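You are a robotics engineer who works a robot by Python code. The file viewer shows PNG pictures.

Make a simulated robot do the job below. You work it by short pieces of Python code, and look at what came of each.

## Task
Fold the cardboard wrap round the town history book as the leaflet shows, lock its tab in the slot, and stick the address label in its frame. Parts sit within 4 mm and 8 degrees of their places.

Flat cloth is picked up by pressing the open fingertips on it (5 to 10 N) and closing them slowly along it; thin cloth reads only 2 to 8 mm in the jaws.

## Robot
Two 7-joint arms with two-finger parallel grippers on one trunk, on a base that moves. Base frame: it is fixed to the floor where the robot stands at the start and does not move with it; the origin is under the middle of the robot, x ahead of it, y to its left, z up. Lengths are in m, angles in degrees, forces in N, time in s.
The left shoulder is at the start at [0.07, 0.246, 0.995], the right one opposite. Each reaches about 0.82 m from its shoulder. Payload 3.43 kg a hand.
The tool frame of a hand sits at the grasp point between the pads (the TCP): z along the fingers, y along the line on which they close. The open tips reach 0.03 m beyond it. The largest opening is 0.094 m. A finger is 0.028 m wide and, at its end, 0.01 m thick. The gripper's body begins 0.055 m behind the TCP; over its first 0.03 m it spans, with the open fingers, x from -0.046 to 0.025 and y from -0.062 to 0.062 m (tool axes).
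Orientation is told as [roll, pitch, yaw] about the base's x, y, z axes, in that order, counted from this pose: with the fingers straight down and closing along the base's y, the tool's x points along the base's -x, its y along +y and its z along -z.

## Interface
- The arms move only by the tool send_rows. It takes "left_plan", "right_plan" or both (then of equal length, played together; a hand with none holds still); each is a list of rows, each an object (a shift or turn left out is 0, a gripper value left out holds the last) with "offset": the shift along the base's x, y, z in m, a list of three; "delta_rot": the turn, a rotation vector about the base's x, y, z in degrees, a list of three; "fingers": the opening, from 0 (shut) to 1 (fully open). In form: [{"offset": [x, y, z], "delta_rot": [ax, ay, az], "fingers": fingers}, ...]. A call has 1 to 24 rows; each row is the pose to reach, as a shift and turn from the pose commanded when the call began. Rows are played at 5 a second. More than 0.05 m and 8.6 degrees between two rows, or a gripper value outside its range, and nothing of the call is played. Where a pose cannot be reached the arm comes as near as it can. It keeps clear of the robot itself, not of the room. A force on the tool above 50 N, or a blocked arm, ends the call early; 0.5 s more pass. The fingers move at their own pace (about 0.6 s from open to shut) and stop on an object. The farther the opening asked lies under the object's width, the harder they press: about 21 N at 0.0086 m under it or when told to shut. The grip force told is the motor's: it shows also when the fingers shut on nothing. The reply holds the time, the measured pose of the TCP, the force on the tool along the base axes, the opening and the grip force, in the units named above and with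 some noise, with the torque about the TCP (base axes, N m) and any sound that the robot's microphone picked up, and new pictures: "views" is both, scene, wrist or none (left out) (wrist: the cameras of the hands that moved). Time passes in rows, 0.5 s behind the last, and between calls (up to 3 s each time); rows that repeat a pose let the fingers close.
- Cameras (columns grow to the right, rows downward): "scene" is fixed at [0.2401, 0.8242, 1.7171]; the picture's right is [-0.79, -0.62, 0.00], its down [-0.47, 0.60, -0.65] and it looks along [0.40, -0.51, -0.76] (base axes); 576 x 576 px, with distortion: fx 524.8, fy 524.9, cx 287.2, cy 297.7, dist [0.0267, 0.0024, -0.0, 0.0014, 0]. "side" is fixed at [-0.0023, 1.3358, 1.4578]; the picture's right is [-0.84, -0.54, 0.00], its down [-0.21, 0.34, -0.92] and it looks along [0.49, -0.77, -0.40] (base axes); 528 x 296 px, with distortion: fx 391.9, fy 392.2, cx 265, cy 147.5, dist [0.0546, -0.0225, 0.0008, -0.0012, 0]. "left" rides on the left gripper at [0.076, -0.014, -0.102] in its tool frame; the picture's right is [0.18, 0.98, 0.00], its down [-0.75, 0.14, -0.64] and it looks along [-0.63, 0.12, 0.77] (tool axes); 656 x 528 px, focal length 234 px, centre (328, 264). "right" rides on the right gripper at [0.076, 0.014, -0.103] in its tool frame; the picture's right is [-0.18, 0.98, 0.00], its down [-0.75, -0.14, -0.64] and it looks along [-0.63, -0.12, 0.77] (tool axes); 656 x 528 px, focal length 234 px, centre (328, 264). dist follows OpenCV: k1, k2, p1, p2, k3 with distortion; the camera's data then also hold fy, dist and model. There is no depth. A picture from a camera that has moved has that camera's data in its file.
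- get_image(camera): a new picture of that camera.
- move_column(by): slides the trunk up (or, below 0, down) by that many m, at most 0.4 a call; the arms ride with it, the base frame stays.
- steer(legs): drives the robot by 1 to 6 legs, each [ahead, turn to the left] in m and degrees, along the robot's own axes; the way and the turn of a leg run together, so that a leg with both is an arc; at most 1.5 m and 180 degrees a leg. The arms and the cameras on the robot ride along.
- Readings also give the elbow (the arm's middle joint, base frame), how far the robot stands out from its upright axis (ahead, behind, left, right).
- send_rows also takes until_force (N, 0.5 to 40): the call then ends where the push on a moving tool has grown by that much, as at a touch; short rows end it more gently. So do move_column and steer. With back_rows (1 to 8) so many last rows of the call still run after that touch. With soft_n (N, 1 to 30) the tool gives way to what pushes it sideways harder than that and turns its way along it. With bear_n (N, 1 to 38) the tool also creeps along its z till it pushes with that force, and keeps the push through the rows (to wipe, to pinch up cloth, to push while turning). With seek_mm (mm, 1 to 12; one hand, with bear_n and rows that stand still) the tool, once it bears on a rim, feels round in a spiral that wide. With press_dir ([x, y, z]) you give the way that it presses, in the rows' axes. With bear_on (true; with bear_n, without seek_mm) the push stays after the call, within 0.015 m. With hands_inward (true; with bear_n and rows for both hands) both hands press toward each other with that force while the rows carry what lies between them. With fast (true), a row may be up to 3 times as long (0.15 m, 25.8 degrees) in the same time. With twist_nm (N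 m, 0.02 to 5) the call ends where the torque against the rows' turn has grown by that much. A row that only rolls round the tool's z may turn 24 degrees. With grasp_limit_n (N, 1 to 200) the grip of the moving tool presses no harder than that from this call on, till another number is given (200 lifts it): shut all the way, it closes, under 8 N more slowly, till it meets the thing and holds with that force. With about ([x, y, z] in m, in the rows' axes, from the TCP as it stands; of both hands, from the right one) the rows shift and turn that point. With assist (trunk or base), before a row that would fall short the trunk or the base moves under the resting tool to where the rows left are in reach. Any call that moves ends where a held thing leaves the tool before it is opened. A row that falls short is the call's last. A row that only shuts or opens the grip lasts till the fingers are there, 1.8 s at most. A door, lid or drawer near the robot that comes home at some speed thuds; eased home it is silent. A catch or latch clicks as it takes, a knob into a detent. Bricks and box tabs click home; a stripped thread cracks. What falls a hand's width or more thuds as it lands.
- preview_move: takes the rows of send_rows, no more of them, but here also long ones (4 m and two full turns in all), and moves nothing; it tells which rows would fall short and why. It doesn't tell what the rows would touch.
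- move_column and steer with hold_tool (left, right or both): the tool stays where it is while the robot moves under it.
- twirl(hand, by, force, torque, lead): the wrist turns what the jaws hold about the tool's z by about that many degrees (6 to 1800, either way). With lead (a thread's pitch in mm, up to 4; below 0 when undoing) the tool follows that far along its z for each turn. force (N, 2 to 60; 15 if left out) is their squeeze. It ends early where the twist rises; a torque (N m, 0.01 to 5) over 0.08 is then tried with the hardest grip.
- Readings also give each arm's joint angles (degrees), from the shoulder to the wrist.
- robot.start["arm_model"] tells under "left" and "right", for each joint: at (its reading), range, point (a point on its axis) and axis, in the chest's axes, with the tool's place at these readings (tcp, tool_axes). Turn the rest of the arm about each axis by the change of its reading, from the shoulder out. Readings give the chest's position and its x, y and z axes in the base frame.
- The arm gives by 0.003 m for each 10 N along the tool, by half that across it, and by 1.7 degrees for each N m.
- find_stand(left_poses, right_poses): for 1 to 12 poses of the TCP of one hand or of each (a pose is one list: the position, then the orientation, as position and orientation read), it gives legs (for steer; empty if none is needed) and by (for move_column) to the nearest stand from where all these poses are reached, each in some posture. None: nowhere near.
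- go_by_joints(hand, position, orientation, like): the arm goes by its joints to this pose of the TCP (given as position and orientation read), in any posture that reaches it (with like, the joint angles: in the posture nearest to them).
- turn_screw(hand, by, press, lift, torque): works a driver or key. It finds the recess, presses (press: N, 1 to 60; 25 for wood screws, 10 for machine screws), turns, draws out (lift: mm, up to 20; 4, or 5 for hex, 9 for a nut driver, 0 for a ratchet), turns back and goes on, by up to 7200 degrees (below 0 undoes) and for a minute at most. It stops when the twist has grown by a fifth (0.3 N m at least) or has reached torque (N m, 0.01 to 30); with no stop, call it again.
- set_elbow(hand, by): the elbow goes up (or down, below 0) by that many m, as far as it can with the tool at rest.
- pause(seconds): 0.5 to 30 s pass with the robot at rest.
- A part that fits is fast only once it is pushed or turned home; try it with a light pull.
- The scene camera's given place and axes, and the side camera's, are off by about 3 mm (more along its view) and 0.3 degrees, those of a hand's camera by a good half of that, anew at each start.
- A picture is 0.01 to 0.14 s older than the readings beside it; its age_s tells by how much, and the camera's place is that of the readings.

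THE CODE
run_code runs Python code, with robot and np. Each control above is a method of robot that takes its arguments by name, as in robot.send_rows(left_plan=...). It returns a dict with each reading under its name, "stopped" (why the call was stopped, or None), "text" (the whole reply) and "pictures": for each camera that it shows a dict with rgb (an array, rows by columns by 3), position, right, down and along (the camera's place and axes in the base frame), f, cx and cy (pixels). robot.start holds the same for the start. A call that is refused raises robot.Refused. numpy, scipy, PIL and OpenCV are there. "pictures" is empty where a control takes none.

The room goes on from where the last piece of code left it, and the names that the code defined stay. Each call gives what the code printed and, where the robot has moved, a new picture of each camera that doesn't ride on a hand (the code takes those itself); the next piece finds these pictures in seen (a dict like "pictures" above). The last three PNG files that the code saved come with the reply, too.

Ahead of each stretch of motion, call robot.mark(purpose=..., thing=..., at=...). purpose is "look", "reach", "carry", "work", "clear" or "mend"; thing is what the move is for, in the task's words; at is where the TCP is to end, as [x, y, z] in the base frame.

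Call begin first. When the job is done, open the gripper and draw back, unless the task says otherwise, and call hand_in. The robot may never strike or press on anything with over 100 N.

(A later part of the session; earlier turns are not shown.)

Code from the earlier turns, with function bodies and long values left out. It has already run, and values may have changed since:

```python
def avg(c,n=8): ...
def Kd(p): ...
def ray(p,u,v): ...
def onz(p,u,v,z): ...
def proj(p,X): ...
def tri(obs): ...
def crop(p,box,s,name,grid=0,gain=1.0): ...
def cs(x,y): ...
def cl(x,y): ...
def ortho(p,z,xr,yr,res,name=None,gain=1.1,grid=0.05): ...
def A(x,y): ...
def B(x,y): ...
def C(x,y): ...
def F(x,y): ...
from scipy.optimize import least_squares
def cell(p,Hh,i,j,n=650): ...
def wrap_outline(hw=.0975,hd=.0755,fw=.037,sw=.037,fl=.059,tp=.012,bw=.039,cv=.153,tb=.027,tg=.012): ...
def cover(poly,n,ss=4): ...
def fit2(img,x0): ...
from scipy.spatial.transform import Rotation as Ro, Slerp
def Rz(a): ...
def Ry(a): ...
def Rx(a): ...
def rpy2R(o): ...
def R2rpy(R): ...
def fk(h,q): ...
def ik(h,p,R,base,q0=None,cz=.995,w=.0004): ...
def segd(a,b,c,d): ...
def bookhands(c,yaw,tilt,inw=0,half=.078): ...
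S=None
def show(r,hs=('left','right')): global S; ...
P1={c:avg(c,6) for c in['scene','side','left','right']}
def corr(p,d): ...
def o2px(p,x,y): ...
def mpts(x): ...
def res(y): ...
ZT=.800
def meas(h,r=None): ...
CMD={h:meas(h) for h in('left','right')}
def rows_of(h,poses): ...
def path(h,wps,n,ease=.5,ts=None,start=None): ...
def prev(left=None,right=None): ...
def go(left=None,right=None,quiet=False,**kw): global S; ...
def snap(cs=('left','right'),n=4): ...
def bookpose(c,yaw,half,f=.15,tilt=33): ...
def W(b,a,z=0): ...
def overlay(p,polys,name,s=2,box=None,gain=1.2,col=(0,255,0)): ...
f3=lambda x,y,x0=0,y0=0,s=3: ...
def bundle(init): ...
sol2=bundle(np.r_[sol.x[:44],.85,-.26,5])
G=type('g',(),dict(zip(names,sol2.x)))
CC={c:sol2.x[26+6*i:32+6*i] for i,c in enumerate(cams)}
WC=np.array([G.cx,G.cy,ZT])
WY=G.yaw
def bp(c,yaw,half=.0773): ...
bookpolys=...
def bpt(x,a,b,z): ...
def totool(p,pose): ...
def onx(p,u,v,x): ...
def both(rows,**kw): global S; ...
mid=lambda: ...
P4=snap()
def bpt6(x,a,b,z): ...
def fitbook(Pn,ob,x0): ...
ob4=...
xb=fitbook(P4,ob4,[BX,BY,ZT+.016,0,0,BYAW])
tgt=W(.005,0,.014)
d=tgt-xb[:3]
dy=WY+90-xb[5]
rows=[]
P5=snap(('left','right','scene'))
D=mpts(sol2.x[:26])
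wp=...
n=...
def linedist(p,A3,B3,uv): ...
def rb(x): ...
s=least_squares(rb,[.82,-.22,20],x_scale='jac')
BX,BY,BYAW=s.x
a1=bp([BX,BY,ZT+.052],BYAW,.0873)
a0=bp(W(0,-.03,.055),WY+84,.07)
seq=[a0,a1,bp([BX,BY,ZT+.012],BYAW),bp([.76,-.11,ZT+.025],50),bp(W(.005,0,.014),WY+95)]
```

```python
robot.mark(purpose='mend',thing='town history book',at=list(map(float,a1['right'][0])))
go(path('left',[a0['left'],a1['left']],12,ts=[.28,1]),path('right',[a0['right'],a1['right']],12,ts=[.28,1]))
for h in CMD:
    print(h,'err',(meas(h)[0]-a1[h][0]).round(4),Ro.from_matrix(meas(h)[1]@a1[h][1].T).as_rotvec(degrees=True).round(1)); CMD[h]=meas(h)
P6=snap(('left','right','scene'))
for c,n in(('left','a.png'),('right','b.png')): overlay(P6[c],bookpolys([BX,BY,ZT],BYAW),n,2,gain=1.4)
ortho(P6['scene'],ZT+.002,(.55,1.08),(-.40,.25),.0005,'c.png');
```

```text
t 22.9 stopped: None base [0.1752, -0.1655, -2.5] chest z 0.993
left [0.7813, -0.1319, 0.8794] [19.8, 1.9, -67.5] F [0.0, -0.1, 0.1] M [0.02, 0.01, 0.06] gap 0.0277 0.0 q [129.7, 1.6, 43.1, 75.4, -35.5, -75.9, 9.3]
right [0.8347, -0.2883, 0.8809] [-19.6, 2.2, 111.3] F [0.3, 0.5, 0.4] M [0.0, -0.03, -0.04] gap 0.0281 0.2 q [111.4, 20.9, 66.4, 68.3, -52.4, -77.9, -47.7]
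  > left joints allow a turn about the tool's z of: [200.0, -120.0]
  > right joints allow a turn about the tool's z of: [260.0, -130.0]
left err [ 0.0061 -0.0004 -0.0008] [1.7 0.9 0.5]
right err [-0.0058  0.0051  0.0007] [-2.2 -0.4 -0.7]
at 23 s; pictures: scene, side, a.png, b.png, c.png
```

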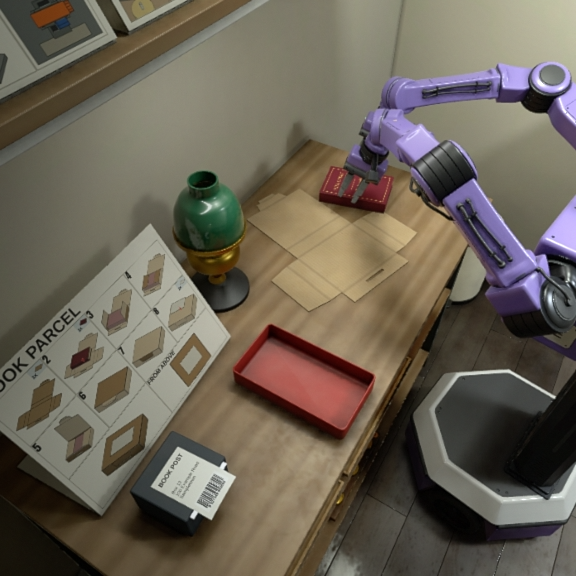

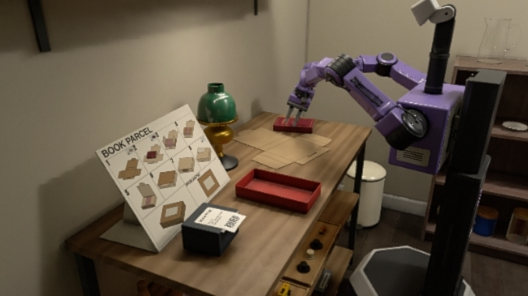

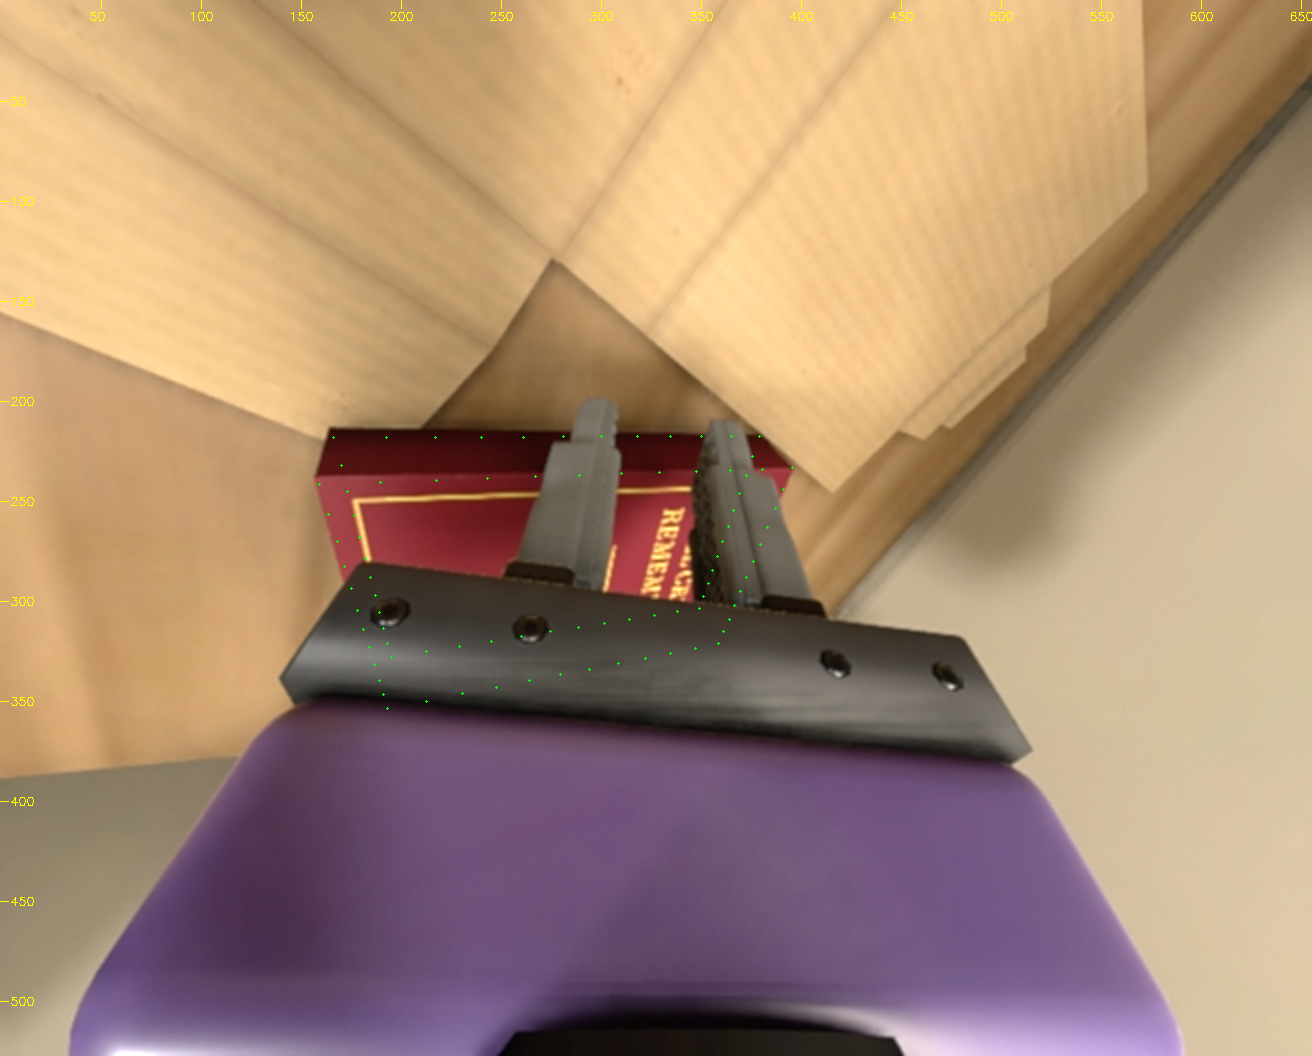

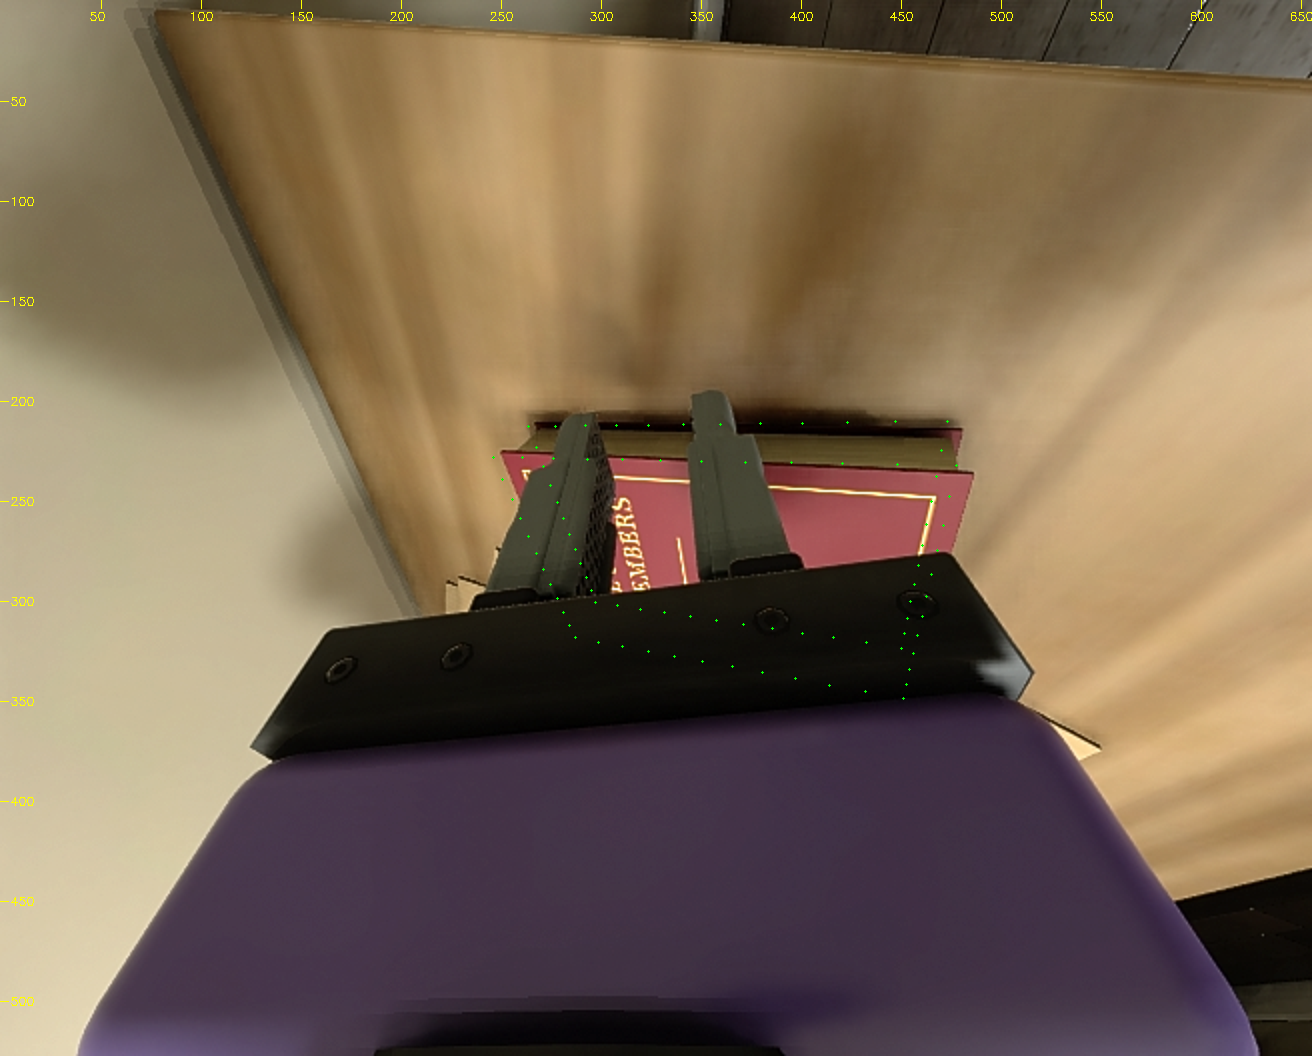

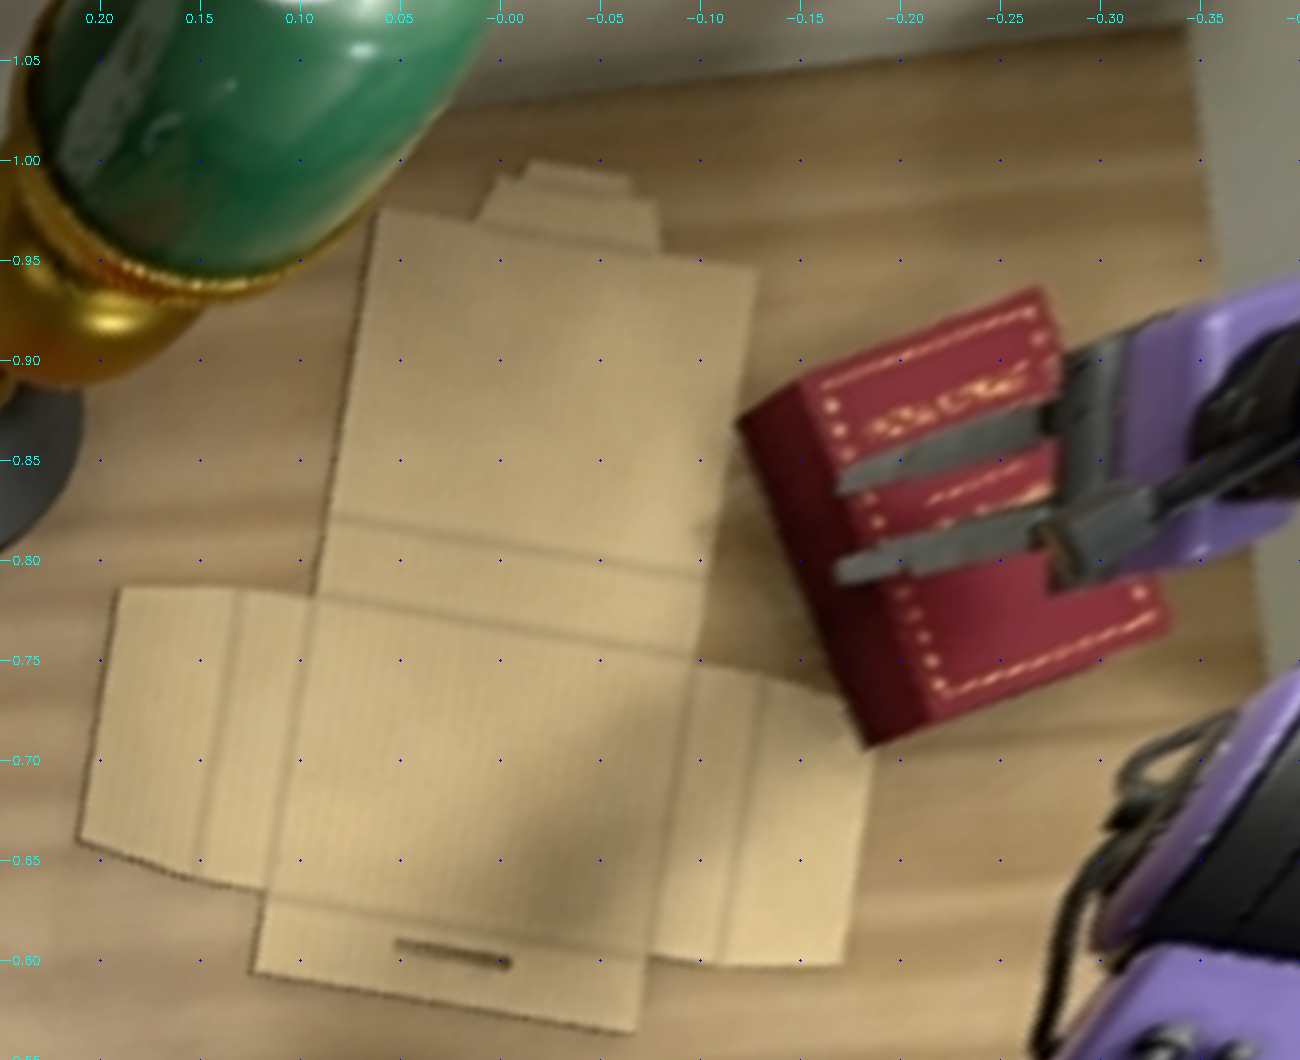

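```python
ob6=[('left',(-1,1,0),(329,428)),('left',(-1,1,1),(316,475)),('left',(1,1,1),(794,467)),('right',(1,-1,0),(535,423)),('right',(1,-1,1),(501,451)),('right',(-1,-1,0),(963,429)),('right',(-1,-1,1),(974,473))]
xb=fitbook(P6,ob6,[BX,BY,ZT,0,0,BYAW])
def fitwrap(obs,x0=None):
    def f(y):
        x=sol2.x[:26].copy(); x[:3]=y; D=mpts(x)
        return np.concatenate([proj(p,D[n])[0]-uv for p,n,uv in obs])
    s=least_squares(f,x0 if x0 is not None else [WC[0],WC[1],WY],x_scale='jac'); print('wrap',s.x.round(4),s.fun.round(1)); return s.x
F2=lambda x,y:f3(x,y,s=2)
xw=fitwrap([(P5['left'],'ffL',F2(939,101)),(P5['left'],'bFL',F2(881,251)),(P5['left'],'bFR',F2(201,224)),(P5['left'],'wLf',F2(1020,284)),(P5['left'],'sLf',F2(740,167)),(P5['left'],'sRf',F2(527,142)),
 (P5['right'],'bBL',F2(478,375)),(P5['right'],'bBR',F2(1046,346)),(P5['right'],'wLb',F2(362,399)),(P6['left'],'bBR',F2(553,259)),(P6['left'],'cR',F2(833,492)),(P6['left'],'cL',F2(1147,190))])
WC=np.array([xw[0],xw[1],ZT]); WY=xw[2]
BX,BY,BYAW=xb[0],xb[1],xb[5]
a1=bp([BX,BY,ZT+.04],BYAW,.085); a2=bp([BX,BY,ZT+.0122],BYAW,.080)
robot.mark(purpose='mend',thing='town history book',at=list(map(float,a2['right'][0])))
go(path('left',[a1['left'],a2['left']],5),path('right',[a1['right'],a2['right']],5))
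```

```text
[ 0.8098 -0.2105  0.7996  0.5088  0.0814 20.1406] [-0.3 -0.2 -1.  -0.2 -2.6  2.3  0.2 -0.7 -0.2  0.4 -1.5  0.3 -1.3  0.7]
wrap [ 6.9180e-01  8.3000e-03 -9.0531e+00] [ 0.6  1.1 -0.4  0.8  0.8  1.7  1.5 -0.2 -0.2  0.1 -1.   0.3 -0.3  2.6
 -1.4  2.3 -0.2  2.8 -0.9  2.2 -0.8  1.3 -1.   0.3]
t 24.6 stopped: None base [0.1752, -0.1655, -2.5] chest z 0.9953
left [0.7731, -0.1364, 0.8407] [19.9, 0.0, -70.0] F [0.4, -1.1, 0.1] M [-0.02, -0.02, 0.03] gap 0.0277 0.0 q [126.8, 2.3, 42.3, 79.8, -42.7, -67.4, 9.7]
right [0.8333, -0.2892, 0.8395] [-20.2, -0.1, 109.9] F [-0.2, 0.1, -1.0] M [-0.03, -0.03, -0.01] gap 0.0281 0.1 q [106.9, 22.4, 66.5, 70.5, -57.3, -72.0, -46.6]
  > left joints allow a turn about the tool's z of: [200.0, -120.0]
  > right joints allow a turn about the tool's z of: [270.0, -130.0]
at 25 s; pictures: scene, side
```

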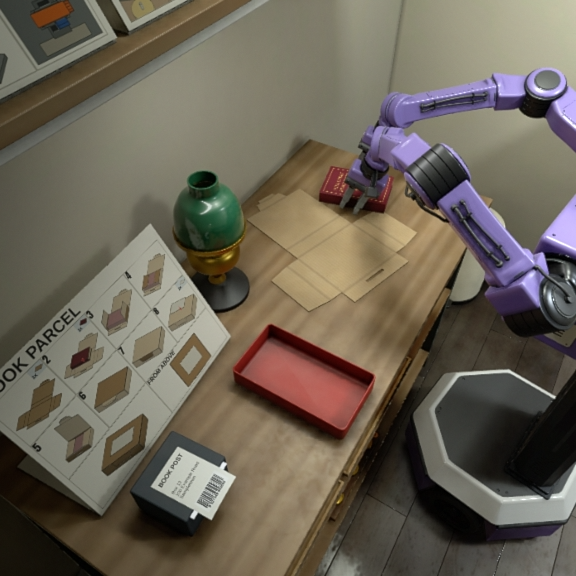

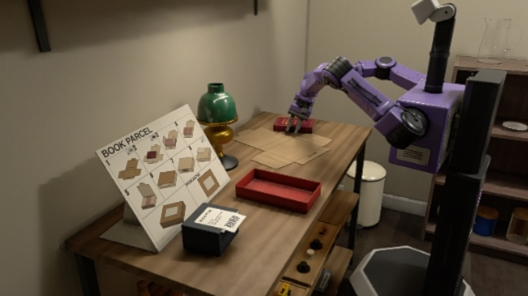

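```python
tgt=W(.005,0,.014); d=tgt-xb[:3]; dy=WY+90-xb[5]
robot.mark(purpose='carry',thing='town history book',at=list(map(float,bp(W(.005,0,.014),WY+90)['right'][0])))
us=np.r_[np.zeros(9),np.cumsum(np.r_[.3,.6,np.ones(11),.7,.4])]; us=us/us[-1]*.33
zs=np.r_[0,0,0,0,0,0,.003,.008,.012,np.full(15,.015)]
rows=[{'offset':[float(d[0]*u),float(d[1]*u),float(z)],'delta_rot':[0,0,float(dy*u)]} for u,z in zip(us,zs)]
both(rows,bear_n=27,hands_inward=True,about=[float(v) for v in xb[:3]-meas('right')[0]])
P7=snap()
for c,n in(('left','a.png'),('right','b.png')): overlay(P7[c],bookpolys(xb[:3]+[d[0]*.33,d[1]*.33,.015],xb[5]+dy*.33),n,2,gain=1.4)
```

```text
t 30.4 stopped: None base [0.1752, -0.1655, -2.5] chest z 0.9975
left [0.7183, -0.0868, 0.8522] [20.1, 1.4, -49.5] F [-11.6, 23.6, -2.7] M [0.2, 0.16, 0.26] gap 0.0278 0.2 q [139.5, 2.7, 35.3, 95.0, -35.0, -67.9, 29.7]
right [0.8216, -0.201, 0.8535] [-20.0, 1.1, 130.5] F [13.2, -22.6, -2.5] M [-0.25, -0.15, 0.61] gap 0.0293 2.9 q [105.3, 13.0, 70.9, 64.4, -51.8, -74.4, -63.8]
  > left joints allow a turn about the tool's z of: [250.0, -90.0]
  > right joints allow a turn about the tool's z of: [270.0, -120.0]
at 30 s; pictures: scene, side, a.png, b.png
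```

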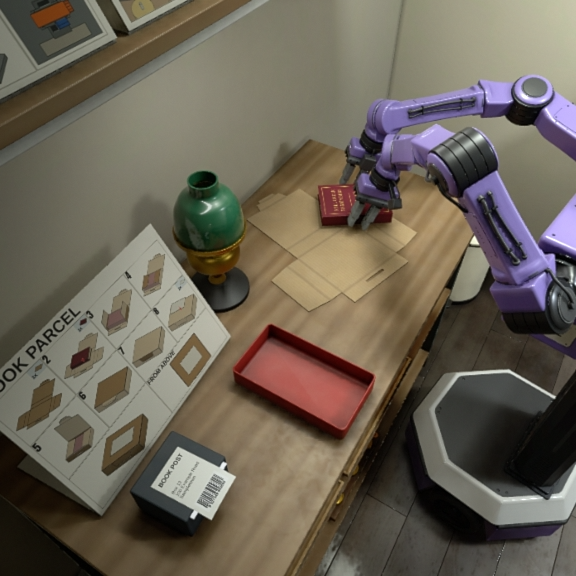

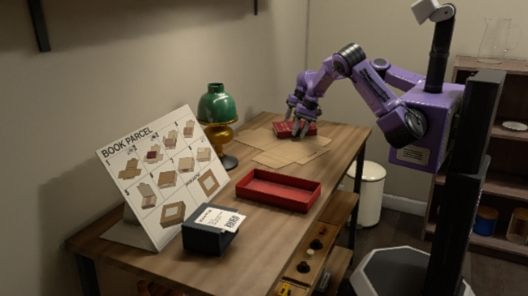

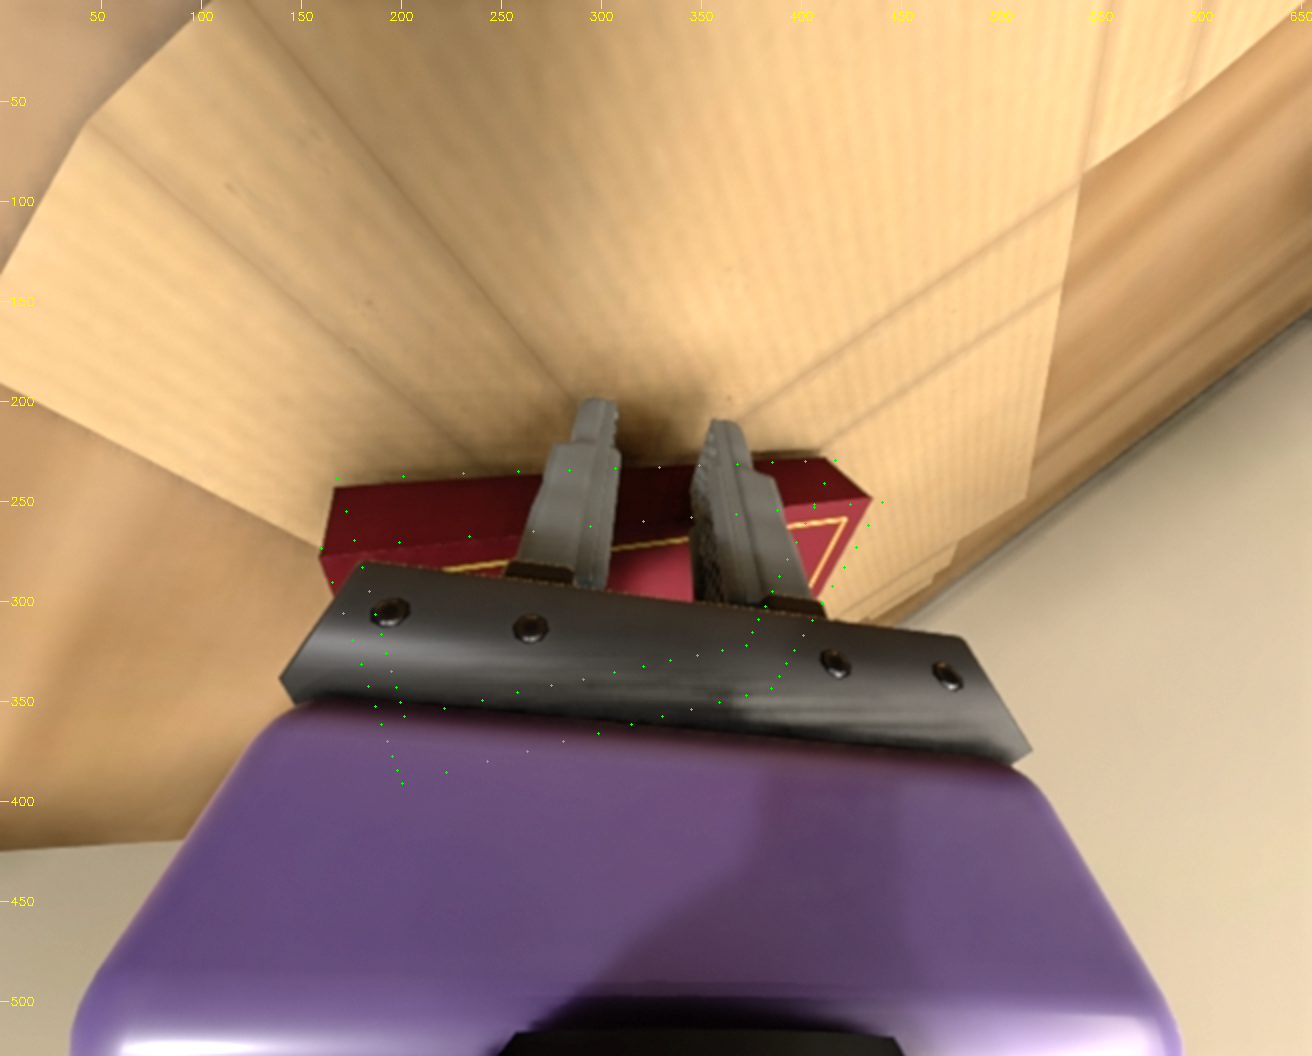

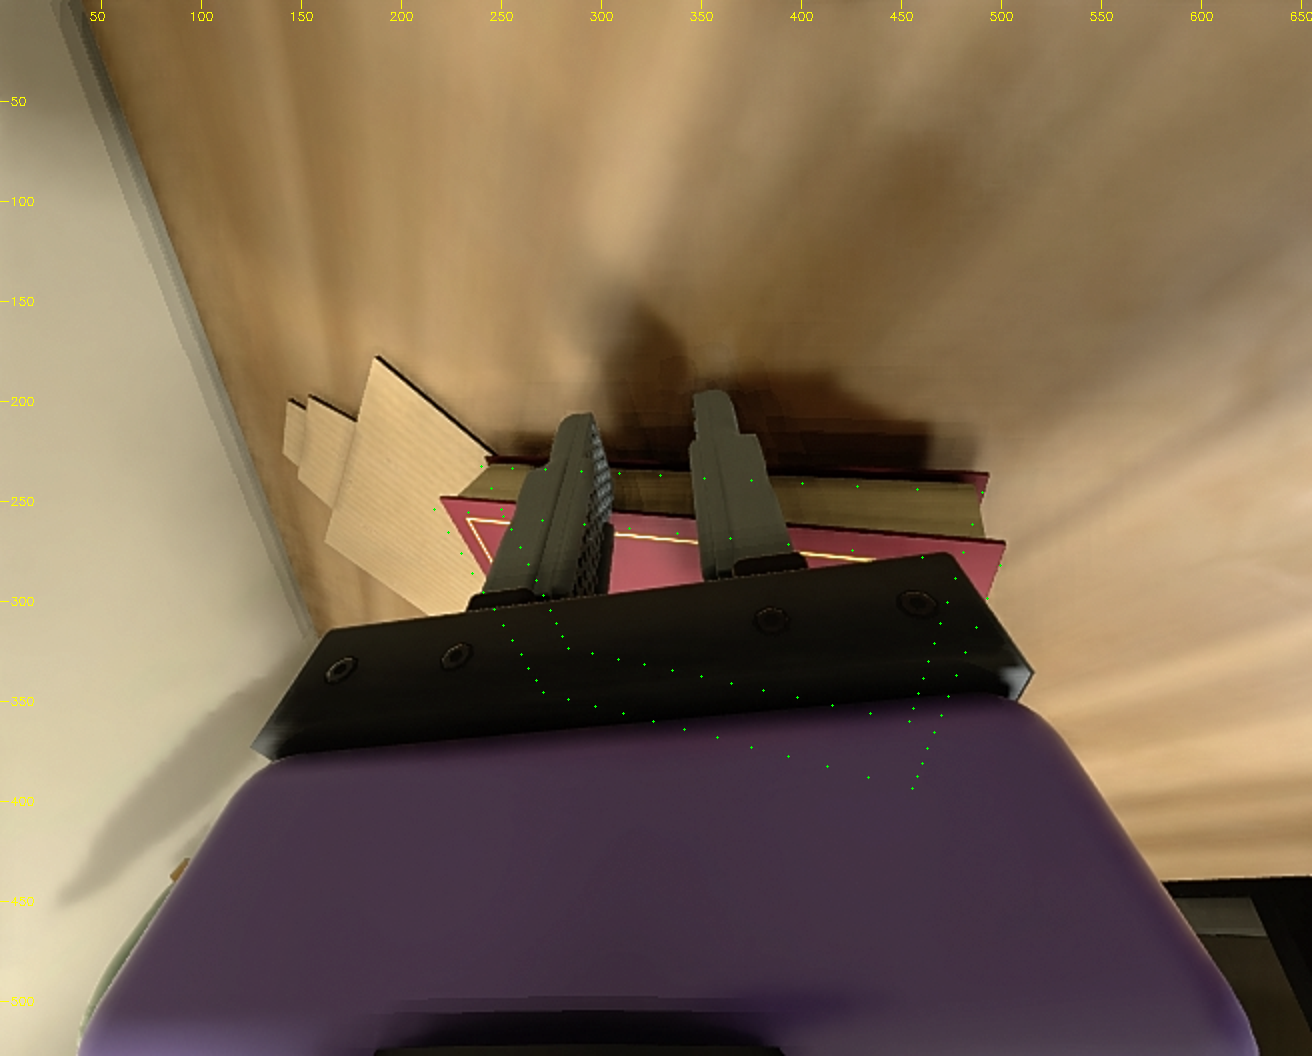

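```python
ob7=[('left',(-1,1,0),(335,487)),('left',(-1,1,1),(319,557)),('left',(1,1,0),(825,457)),('left',(1,1,1),(873,498)),('right',(1,-1,0),(486,457)),('right',(1,-1,1),(440,497)),('right',(-1,-1,0),(990,473)),('right',(-1,-1,1),(1006,542))]
xb=fitbook(P7,ob7,[.77,-.14,ZT+.014,0,0,41])
tgt=W(.005,0,.013); d=tgt-xb[:3]; d[2]=max(d[2],0); dy=WY+90-40.5
us=np.cumsum(np.r_[.25,.5,.8,np.ones(18),.8,.5,.25]); us/=us[-1]
def rr(sg):
    out=[]
    for i,u in enumerate(us):
        t=Rz(40.5+dy*u)@[1,0,0]*sg*.0022*min(1,(i+1)/3)
        out.append({'offset':[float(v) for v in d*u+t],'delta_rot':[0,0,float(dy*u)]})
    return out
r=robot.send_rows(left_plan=rr(1),right_plan=rr(-1),about=[float(v) for v in xb[:3]-meas('right')[0]]); show(r)
P8=snap(('left','right','scene'))
def wrapD():
    x=sol2.x[:26].copy(); x[:3]=WC[0],WC[1],WY; return mpts(x)
def wpolys():
    D=wrapD(); return [[D[k] for k in ks.split()] for ks in['bFL bFR bBR bBL bFL','bFL ffL ffR bFR','wLf wLb','wRf wRb','bBR cR cL bBL','kL kR','sLb sRb sRf sLf sLb']]
for c,n in(('left','a.png'),('right','b.png')): overlay(P8[c],bookpolys(tgt,WY+90)+wpolys(),n,2,gain=1.2)
```

```text
[ 0.7736 -0.1418  0.8112  0.3497  0.5185 40.9436] [-1.1 -0.3 -0.6 -0.2 -0.4  1.3 -1.7  1.3  0.1 -0.4 -0.1  0.  -1.7  0.4
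 -1.   0.5]
t 35.6 stopped: None base [0.1752, -0.1655, -2.5] chest z 0.9952
left [0.6218, 0.0187, 0.8553] [20.2, 1.5, -10.2] F [-32.1, 2.9, -2.4] M [0.08, 0.3, -0.36] gap 0.0278 0.3 q [156.3, 5.9, 22.8, 116.4, -22.6, -67.3, 57.0]
right [0.7748, -0.0068, 0.8571] [-20.1, 1.2, 169.9] F [31.7, -3.0, -2.8] M [-0.07, -0.4, 0.0] gap 0.0289 1.8 q [96.0, -23.2, 84.7, 22.7, -43.2, -89.7, -101.5]
  > left joints allow a turn about the tool's z of: [300.0, -90.0]
  > right joints allow a turn about the tool's z of: [270.0, -70.0]
at 36 s; pictures: scene, side, a.png, b.png
```

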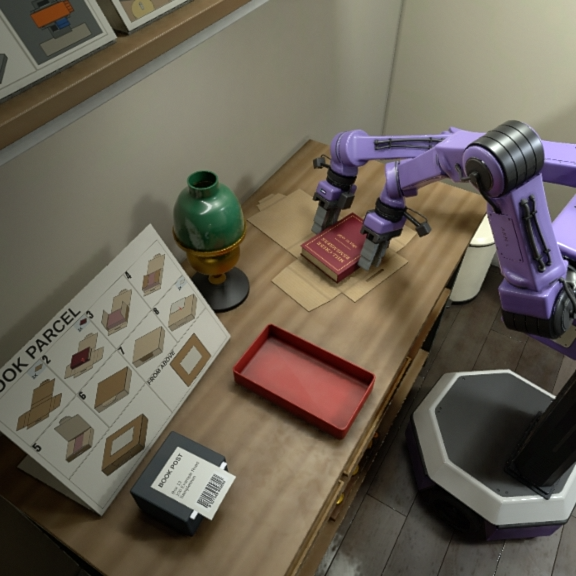

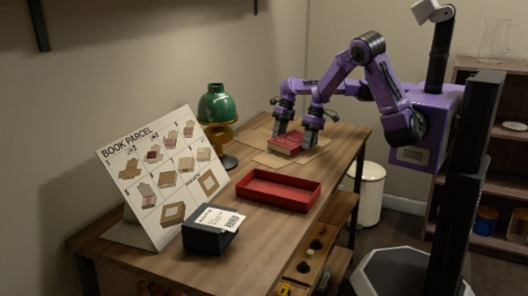

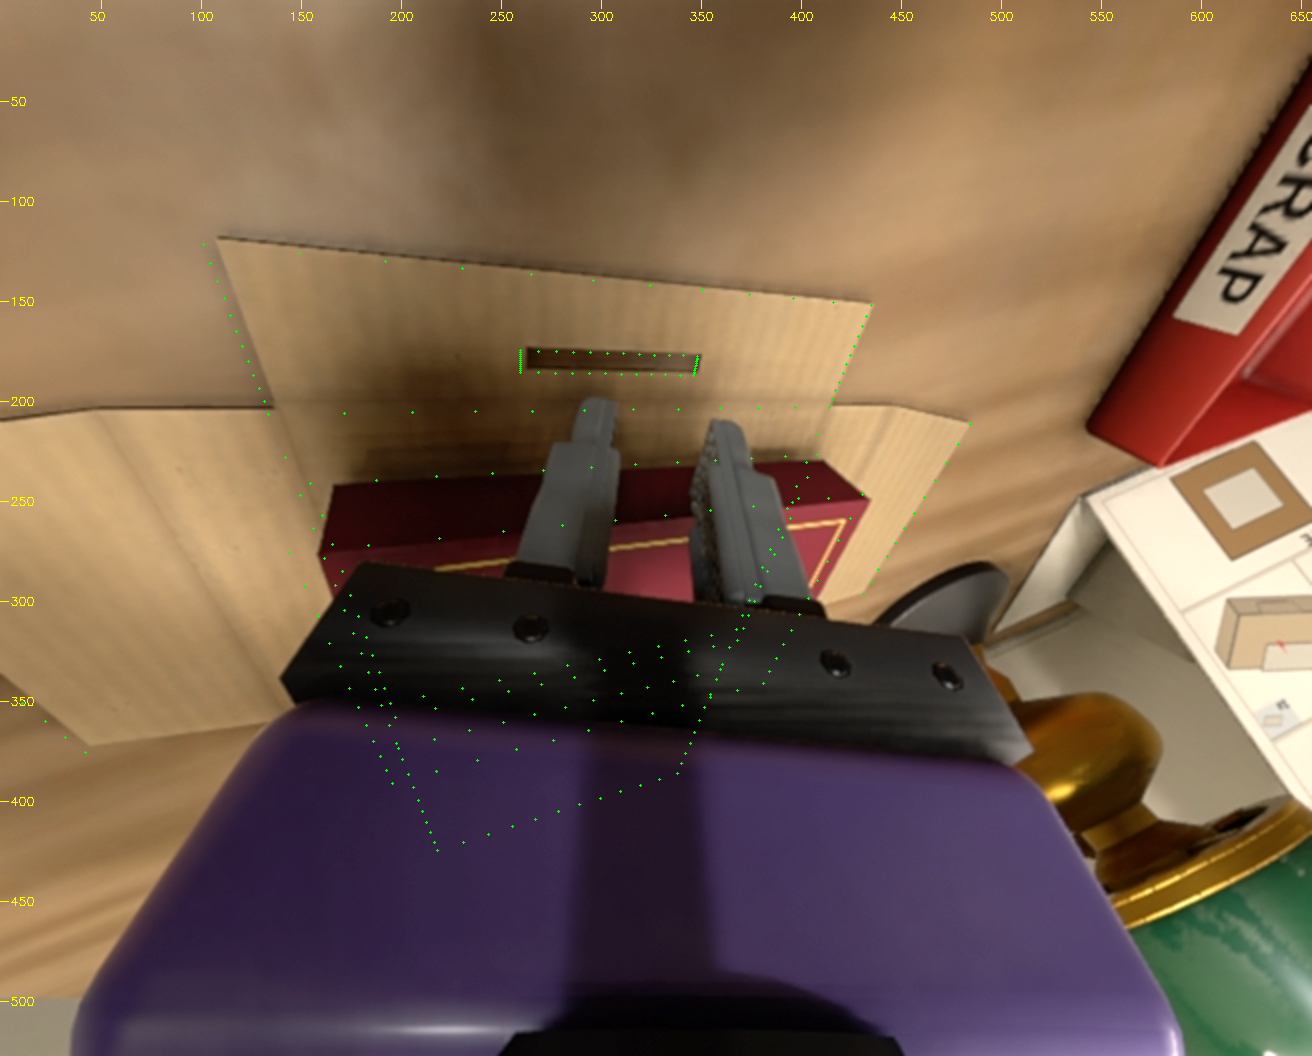

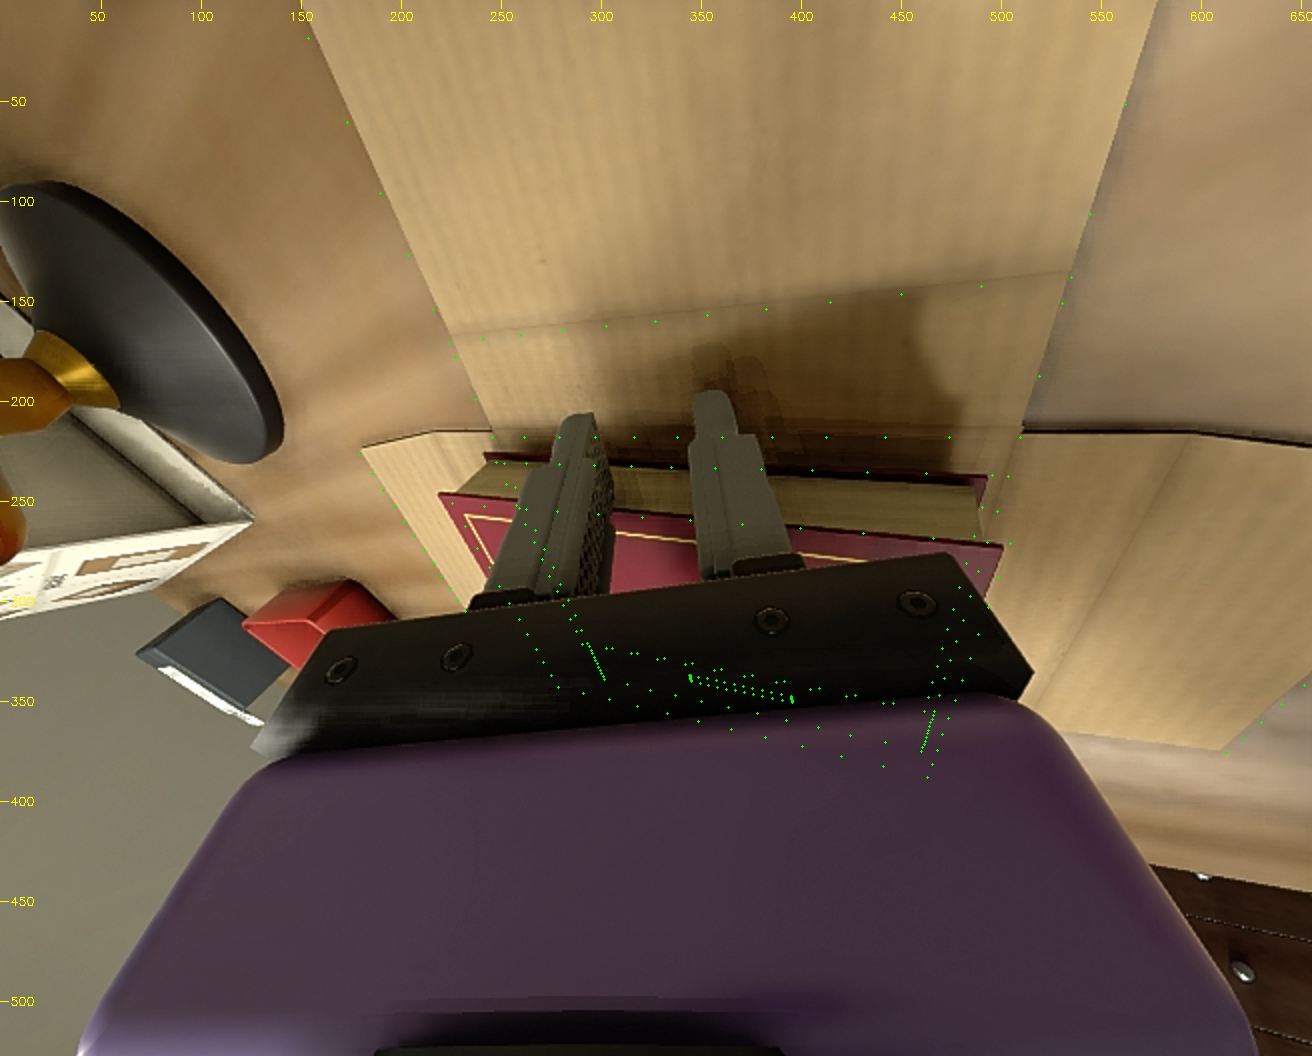

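```python
ob8=[('left',(-1,1,0),(334,486)),('left',(-1,1,1),(318,554)),('left',(1,1,0),(824,461)),('left',(1,1,1),(871,499)),('right',(1,-1,0),(484,453)),('right',(1,-1,1),(438,493)),('right',(-1,-1,0),(988,477)),('right',(-1,-1,1),(1004,546))]
ow8=[('left','ffR',(218,238)),('left','ffL',(873,304)),('left','bFR',(274,408)),('left','bFL',(833,405)),('left','wLf',(969,423)),('left','wRb',(92,744)),('left','sRf',(527,348)),('left','sLf',(701,355)),
('right','bBL',(492,431)),('right','bBR',(1023,432)),('right','wLb',(362,448)),('right','wRf',(1220,750)),('right','kR',(1070,270)),('right','kL',(450,335))]
def f(y):
    x=sol2.x[:26].copy(); x[:4]=y[:4]; D=mpts(x); Pc={'left':corr(P8['left'],y[10:16]),'right':corr(P8['right'],y[16:22])}
    o=[(proj(Pc[c],D[n])[0]-F2(*uv))/.6 for c,n,uv in ow8]+[(proj(Pc[c],bpt6(y[4:10],*k))[0]-F2(*uv))/.6 for c,k,uv in ob8]
    return np.concatenate(o+[y[10:22]/np.tile([.0015]*3+[.004]*3,2)])
s=least_squares(f,np.r_[WC[0],WC[1],WY,.802,tgt,0,0,81,np.zeros(12)],x_scale='jac'); y=s.x; print(y.round(4),np.sqrt(np.mean(s.fun**2)))
WC=np.array([y[0],y[1],ZT]); WY=y[2]; xb=y[4:10]
print('book in wrap frame',(Rz(WY).T@(xb[:3]-WC)).round(4),xb[5]-WY-90)
```

```text
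[ 6.9280e-01  9.2000e-03 -9.3942e+00  8.0020e-01  7.0060e-01  1.0600e-02
  8.1470e-01 -8.9880e-01  5.2830e-01  7.9758e+01 -6.0000e-04  6.0000e-04
  6.0000e-04 -2.8000e-03 -1.6000e-03 -5.0000e-04 -2.0000e-04  8.0000e-04
  5.0000e-04  1.4000e-03 -1.1000e-03 -3.1000e-03] 0.939241365661516
book in wrap frame [0.0075 0.0027 0.0147] -0.8478595367916171
at 36 s; pictures: none, as the robot has not moved
```

```python
dxy=Rz(WY)@[-.0023,-.0027,0]
rows=[{'offset':[float(dxy[0]*u),float(dxy[1]*u),z],'delta_rot':[0,0,.85*u]} for u,z in((.4,-.002),(.8,-.005),(1,-.008),(1,-.010),(1,-.0115),(1,-.013),(1,-.0145))]
r=robot.send_rows(left_plan=rows,right_plan=rows,about=[float(v) for v in xb[:3]-meas('right')[0]]); show(r)
# lamp outline check
def circ(c,r_,z): return [[c[0]+r_*np.cos(t),c[1]+r_*np.sin(t),z] for t in np.linspace(0,2*np.pi,9)]
LC=(.864,.289)
overlay(corr(P1['left'],CC['left']),[circ(LC,.067,.805),circ(LC,.078,.99),circ(LC,.055,.93)],'a.png',4,(400,180,656,460))
```

```text
t 37.7 stopped: None base [0.1752, -0.1655, -2.5] chest z 0.9952
left [0.6193, 0.0151, 0.8424] [20.7, 0.9, -9.1] F [-28.6, 5.5, 4.3] M [0.24, 0.16, -0.19] gap 0.0278 0.3 q [155.0, 4.1, 22.5, 116.7, -23.5, -64.9, 58.7]
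right [0.7734, -0.0072, 0.8424] [-20.2, 1.1, 171.1] F [29.3, -6.6, -2.3] M [0.26, -0.37, 0.25] gap 0.0289 1.6 q [94.5, -23.3, 84.2, 22.3, -43.3, -88.6, -103.7]
  > left joints allow a turn about the tool's z of: [300.0, -80.0]
  > right joints allow a turn about the tool's z of: [130.0, -70.0]
at 38 s; pictures: scene, side, a.png
```

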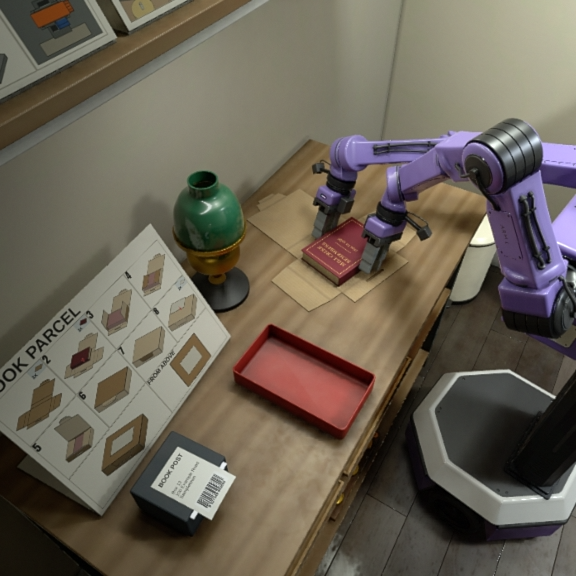

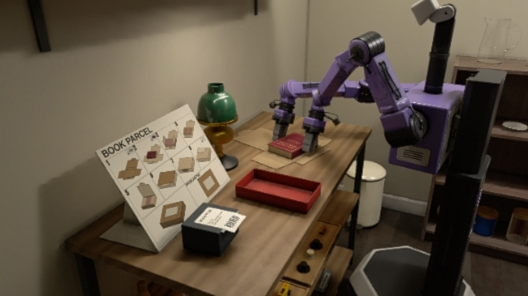

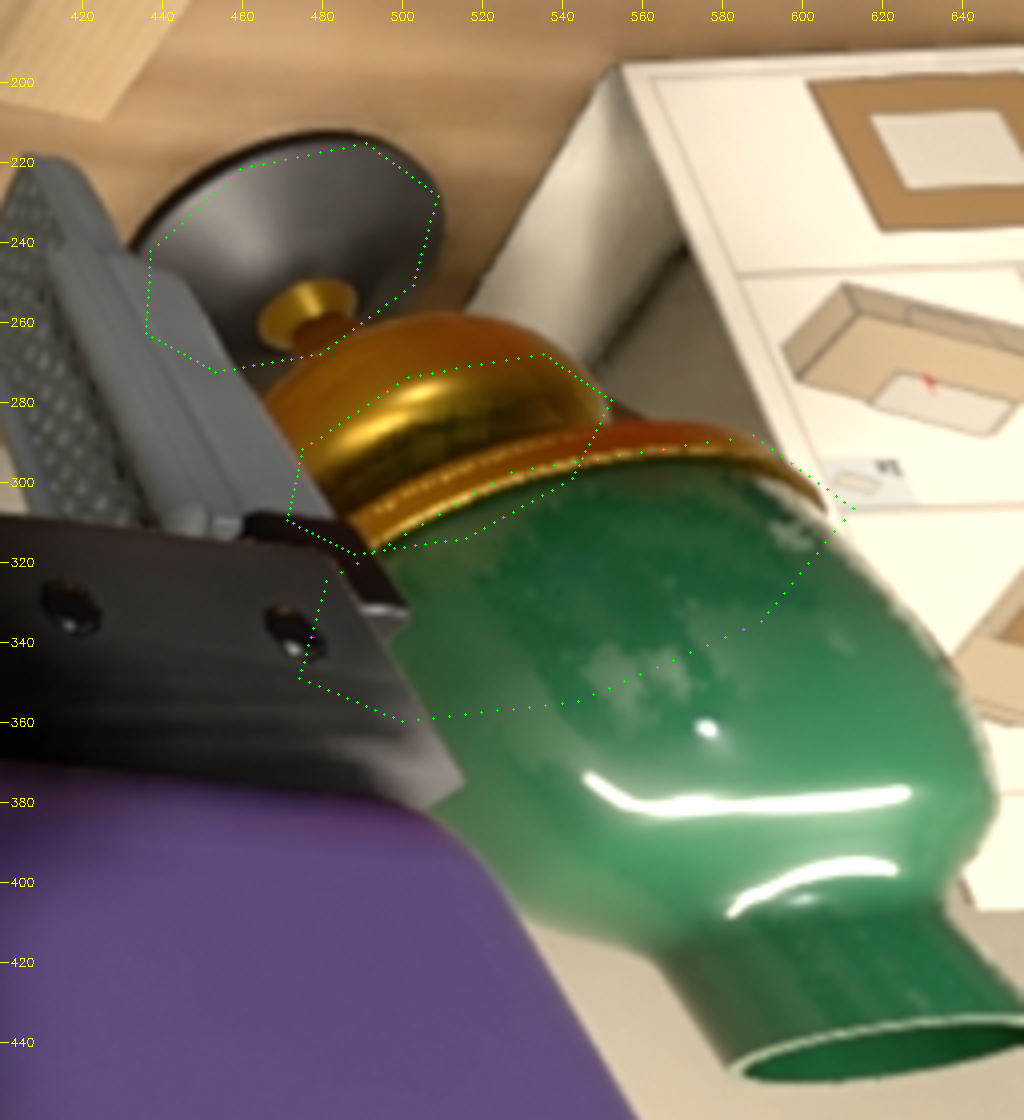

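```python
def Rfrom(x,z):
    z=np.array(z,float); z/=np.linalg.norm(z); x=np.array(x,float); x=x-z*(x@z); x/=np.linalg.norm(x); return np.array([x,np.cross(z,x),z]).T
EZ=np.array([0,0,1.])
def eb(): return Rz(WY)@[1,0,0]
def ea(): return Rz(WY)@[0,1,0]
def wingpose(s,a,h,b,lean=2,f=.3):
    t=np.radians(lean); R=Rfrom(s*ea(),-EZ*np.cos(t)+s*ea()*np.sin(t))
    return (W(b,s*a,h)-R@[-.014,0,.03],R,f)
def estcmd(h):
    p,R=meas(h); F=np.array(S[h+'_ft_force']); z=R[:,2]; Fa=z*(F@z)
    return p-Fa*.0003-(F-Fa)*.00015,R
for h in CMD: CMD[h]=estcmd(h)
pl={}
for h,sg,s,b in(('left',-1,1,-.02),('right',1,-1,.0)):
    p,R=CMD[h]; e=wingpose(s,.203,.022,b)
    p1=p+sg*eb()*.012; p2=p1+[0,0,.04]+sg*eb()*.003
    Rm=Slerp([0,1],Ro.from_matrix([R,e[1]]))(.6).as_matrix()
    pl[h]=[(p+sg*eb()*.004,R,None),(p+sg*eb()*.009,R,None)]+path(h,[(p2,R,None),(W(sg*.045,s*.13,.085),Rm,None),e],19,ts=[.17,.62,1],ease=.3,start=(p1,R))
prev(pl['left'],pl['right'])
```

```text
preview: right hand would fall short: row 2, 3, 4, 5, 6, 7 (row 2: joint 2 at its end (1 is at the shoulder); short by 0.006 m and 0.0 degrees; another posture of the arm reaches the last pose; with assist the robot looks for a place from which the rows are in reach)
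at 38 s; pictures: scene, side
```

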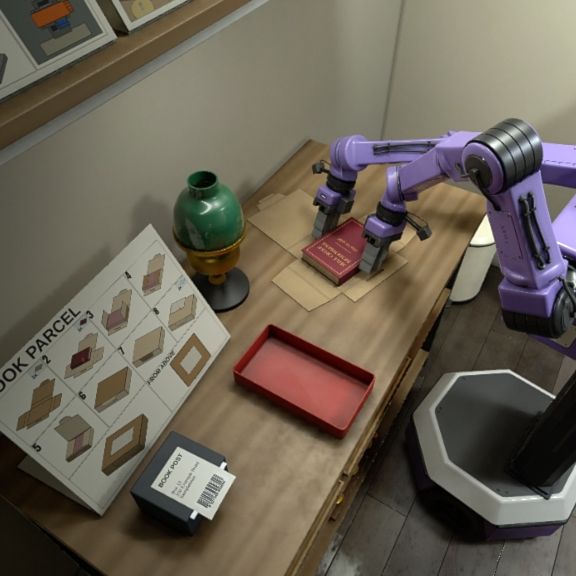

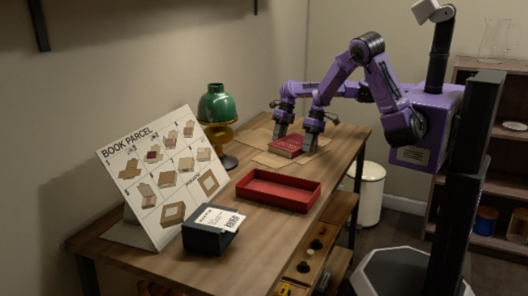

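```python
h,sg,s,b='right',1,-1,0.
p,R=CMD[h]; e=wingpose(s,.203,.022,b)
wr=p-R[:,2]*.19
def sw_(deg):
    Rr_=Ro.from_rotvec(-R[:,1]*0+np.cross(R[:,2],eb())/np.linalg.norm(np.cross(R[:,2],eb()))*np.radians(deg)).as_matrix()@R
    return wr+Rr_[:,2]*.19,Rr_,None
p1,R1,_=sw_(3.5)
Rm=Slerp([0,1],Ro.from_matrix([R,e[1]]))(.6).as_matrix()
pl[h]=[sw_(1.2),sw_(2.6)]+path(h,[(p1+[0,0,.04]-ea()*.015,R1,None),(W(.045,-.13,.085),Rm,None),e],19,ts=[.17,.62,1],ease=.3,start=(p1,R1))
t=robot.preview_move(left_plan=rows_of('left',pl['left']),right_plan=rows_of('right',pl['right']))['text']; print(t)
if 'every row' in t:
    robot.mark(purpose='reach',thing='side wings of the cardboard wrap',at=list(map(float,e[0])))
    go(pl['left'],pl['right'])
    for h in CMD: print(h,'err',(meas(h)[0]-pl[h][-1][0]).round(4),Ro.from_matrix(meas(h)[1]@pl[h][-1][1].T).as_rotvec(degrees=True).round(1)); CMD[h]=meas(h)
    P9=snap(('left','right','scene'))
    for c,n in(('left','a.png'),('right','b.png')): overlay(P9[c],bookpolys(W(.005,0,.001),WY+90)+wpolys(),n,2,gain=1.2)
    overlay(P9['scene'],bookpolys(W(.005,0,.001),WY+90)+wpolys(),'c.png',6,(240,170,430,330))
```

```text
every row is in reach
t 42.4 stopped: None base [0.1752, -0.1655, -2.5] chest z 0.9944
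left [0.7114, 0.2258, 0.8541] [-0.5, 1.1, -98.2] F [0.3, 0.8, -0.5] M [-0.01, 0.0, 0.0] gap 0.0277 0.1 q [142.2, 55.0, 27.3, 91.7, -37.0, -90.0, -51.8]
right [0.6514, -0.198, 0.8503] [0.0, 0.8, 80.3] F [0.1, 0.0, 0.5] M [-0.04, 0.0, -0.02] gap 0.0281 0.1 q [121.5, 15.4, 61.8, 93.8, -34.6, -86.1, 8.2]
  > left joints allow a turn about the tool's z of: [130.0, -290.0]
  > right joints allow a turn about the tool's z of: [190.0, -230.0]
left err [0.0031 0.0003 0.0016] [-0.8  0.6  1.2]
right err [-0.0062  0.0059 -0.0022] [ 1.2 -0.2 -0.3]
at 42 s; pictures: scene, side, a.png, b.png, c.png
```

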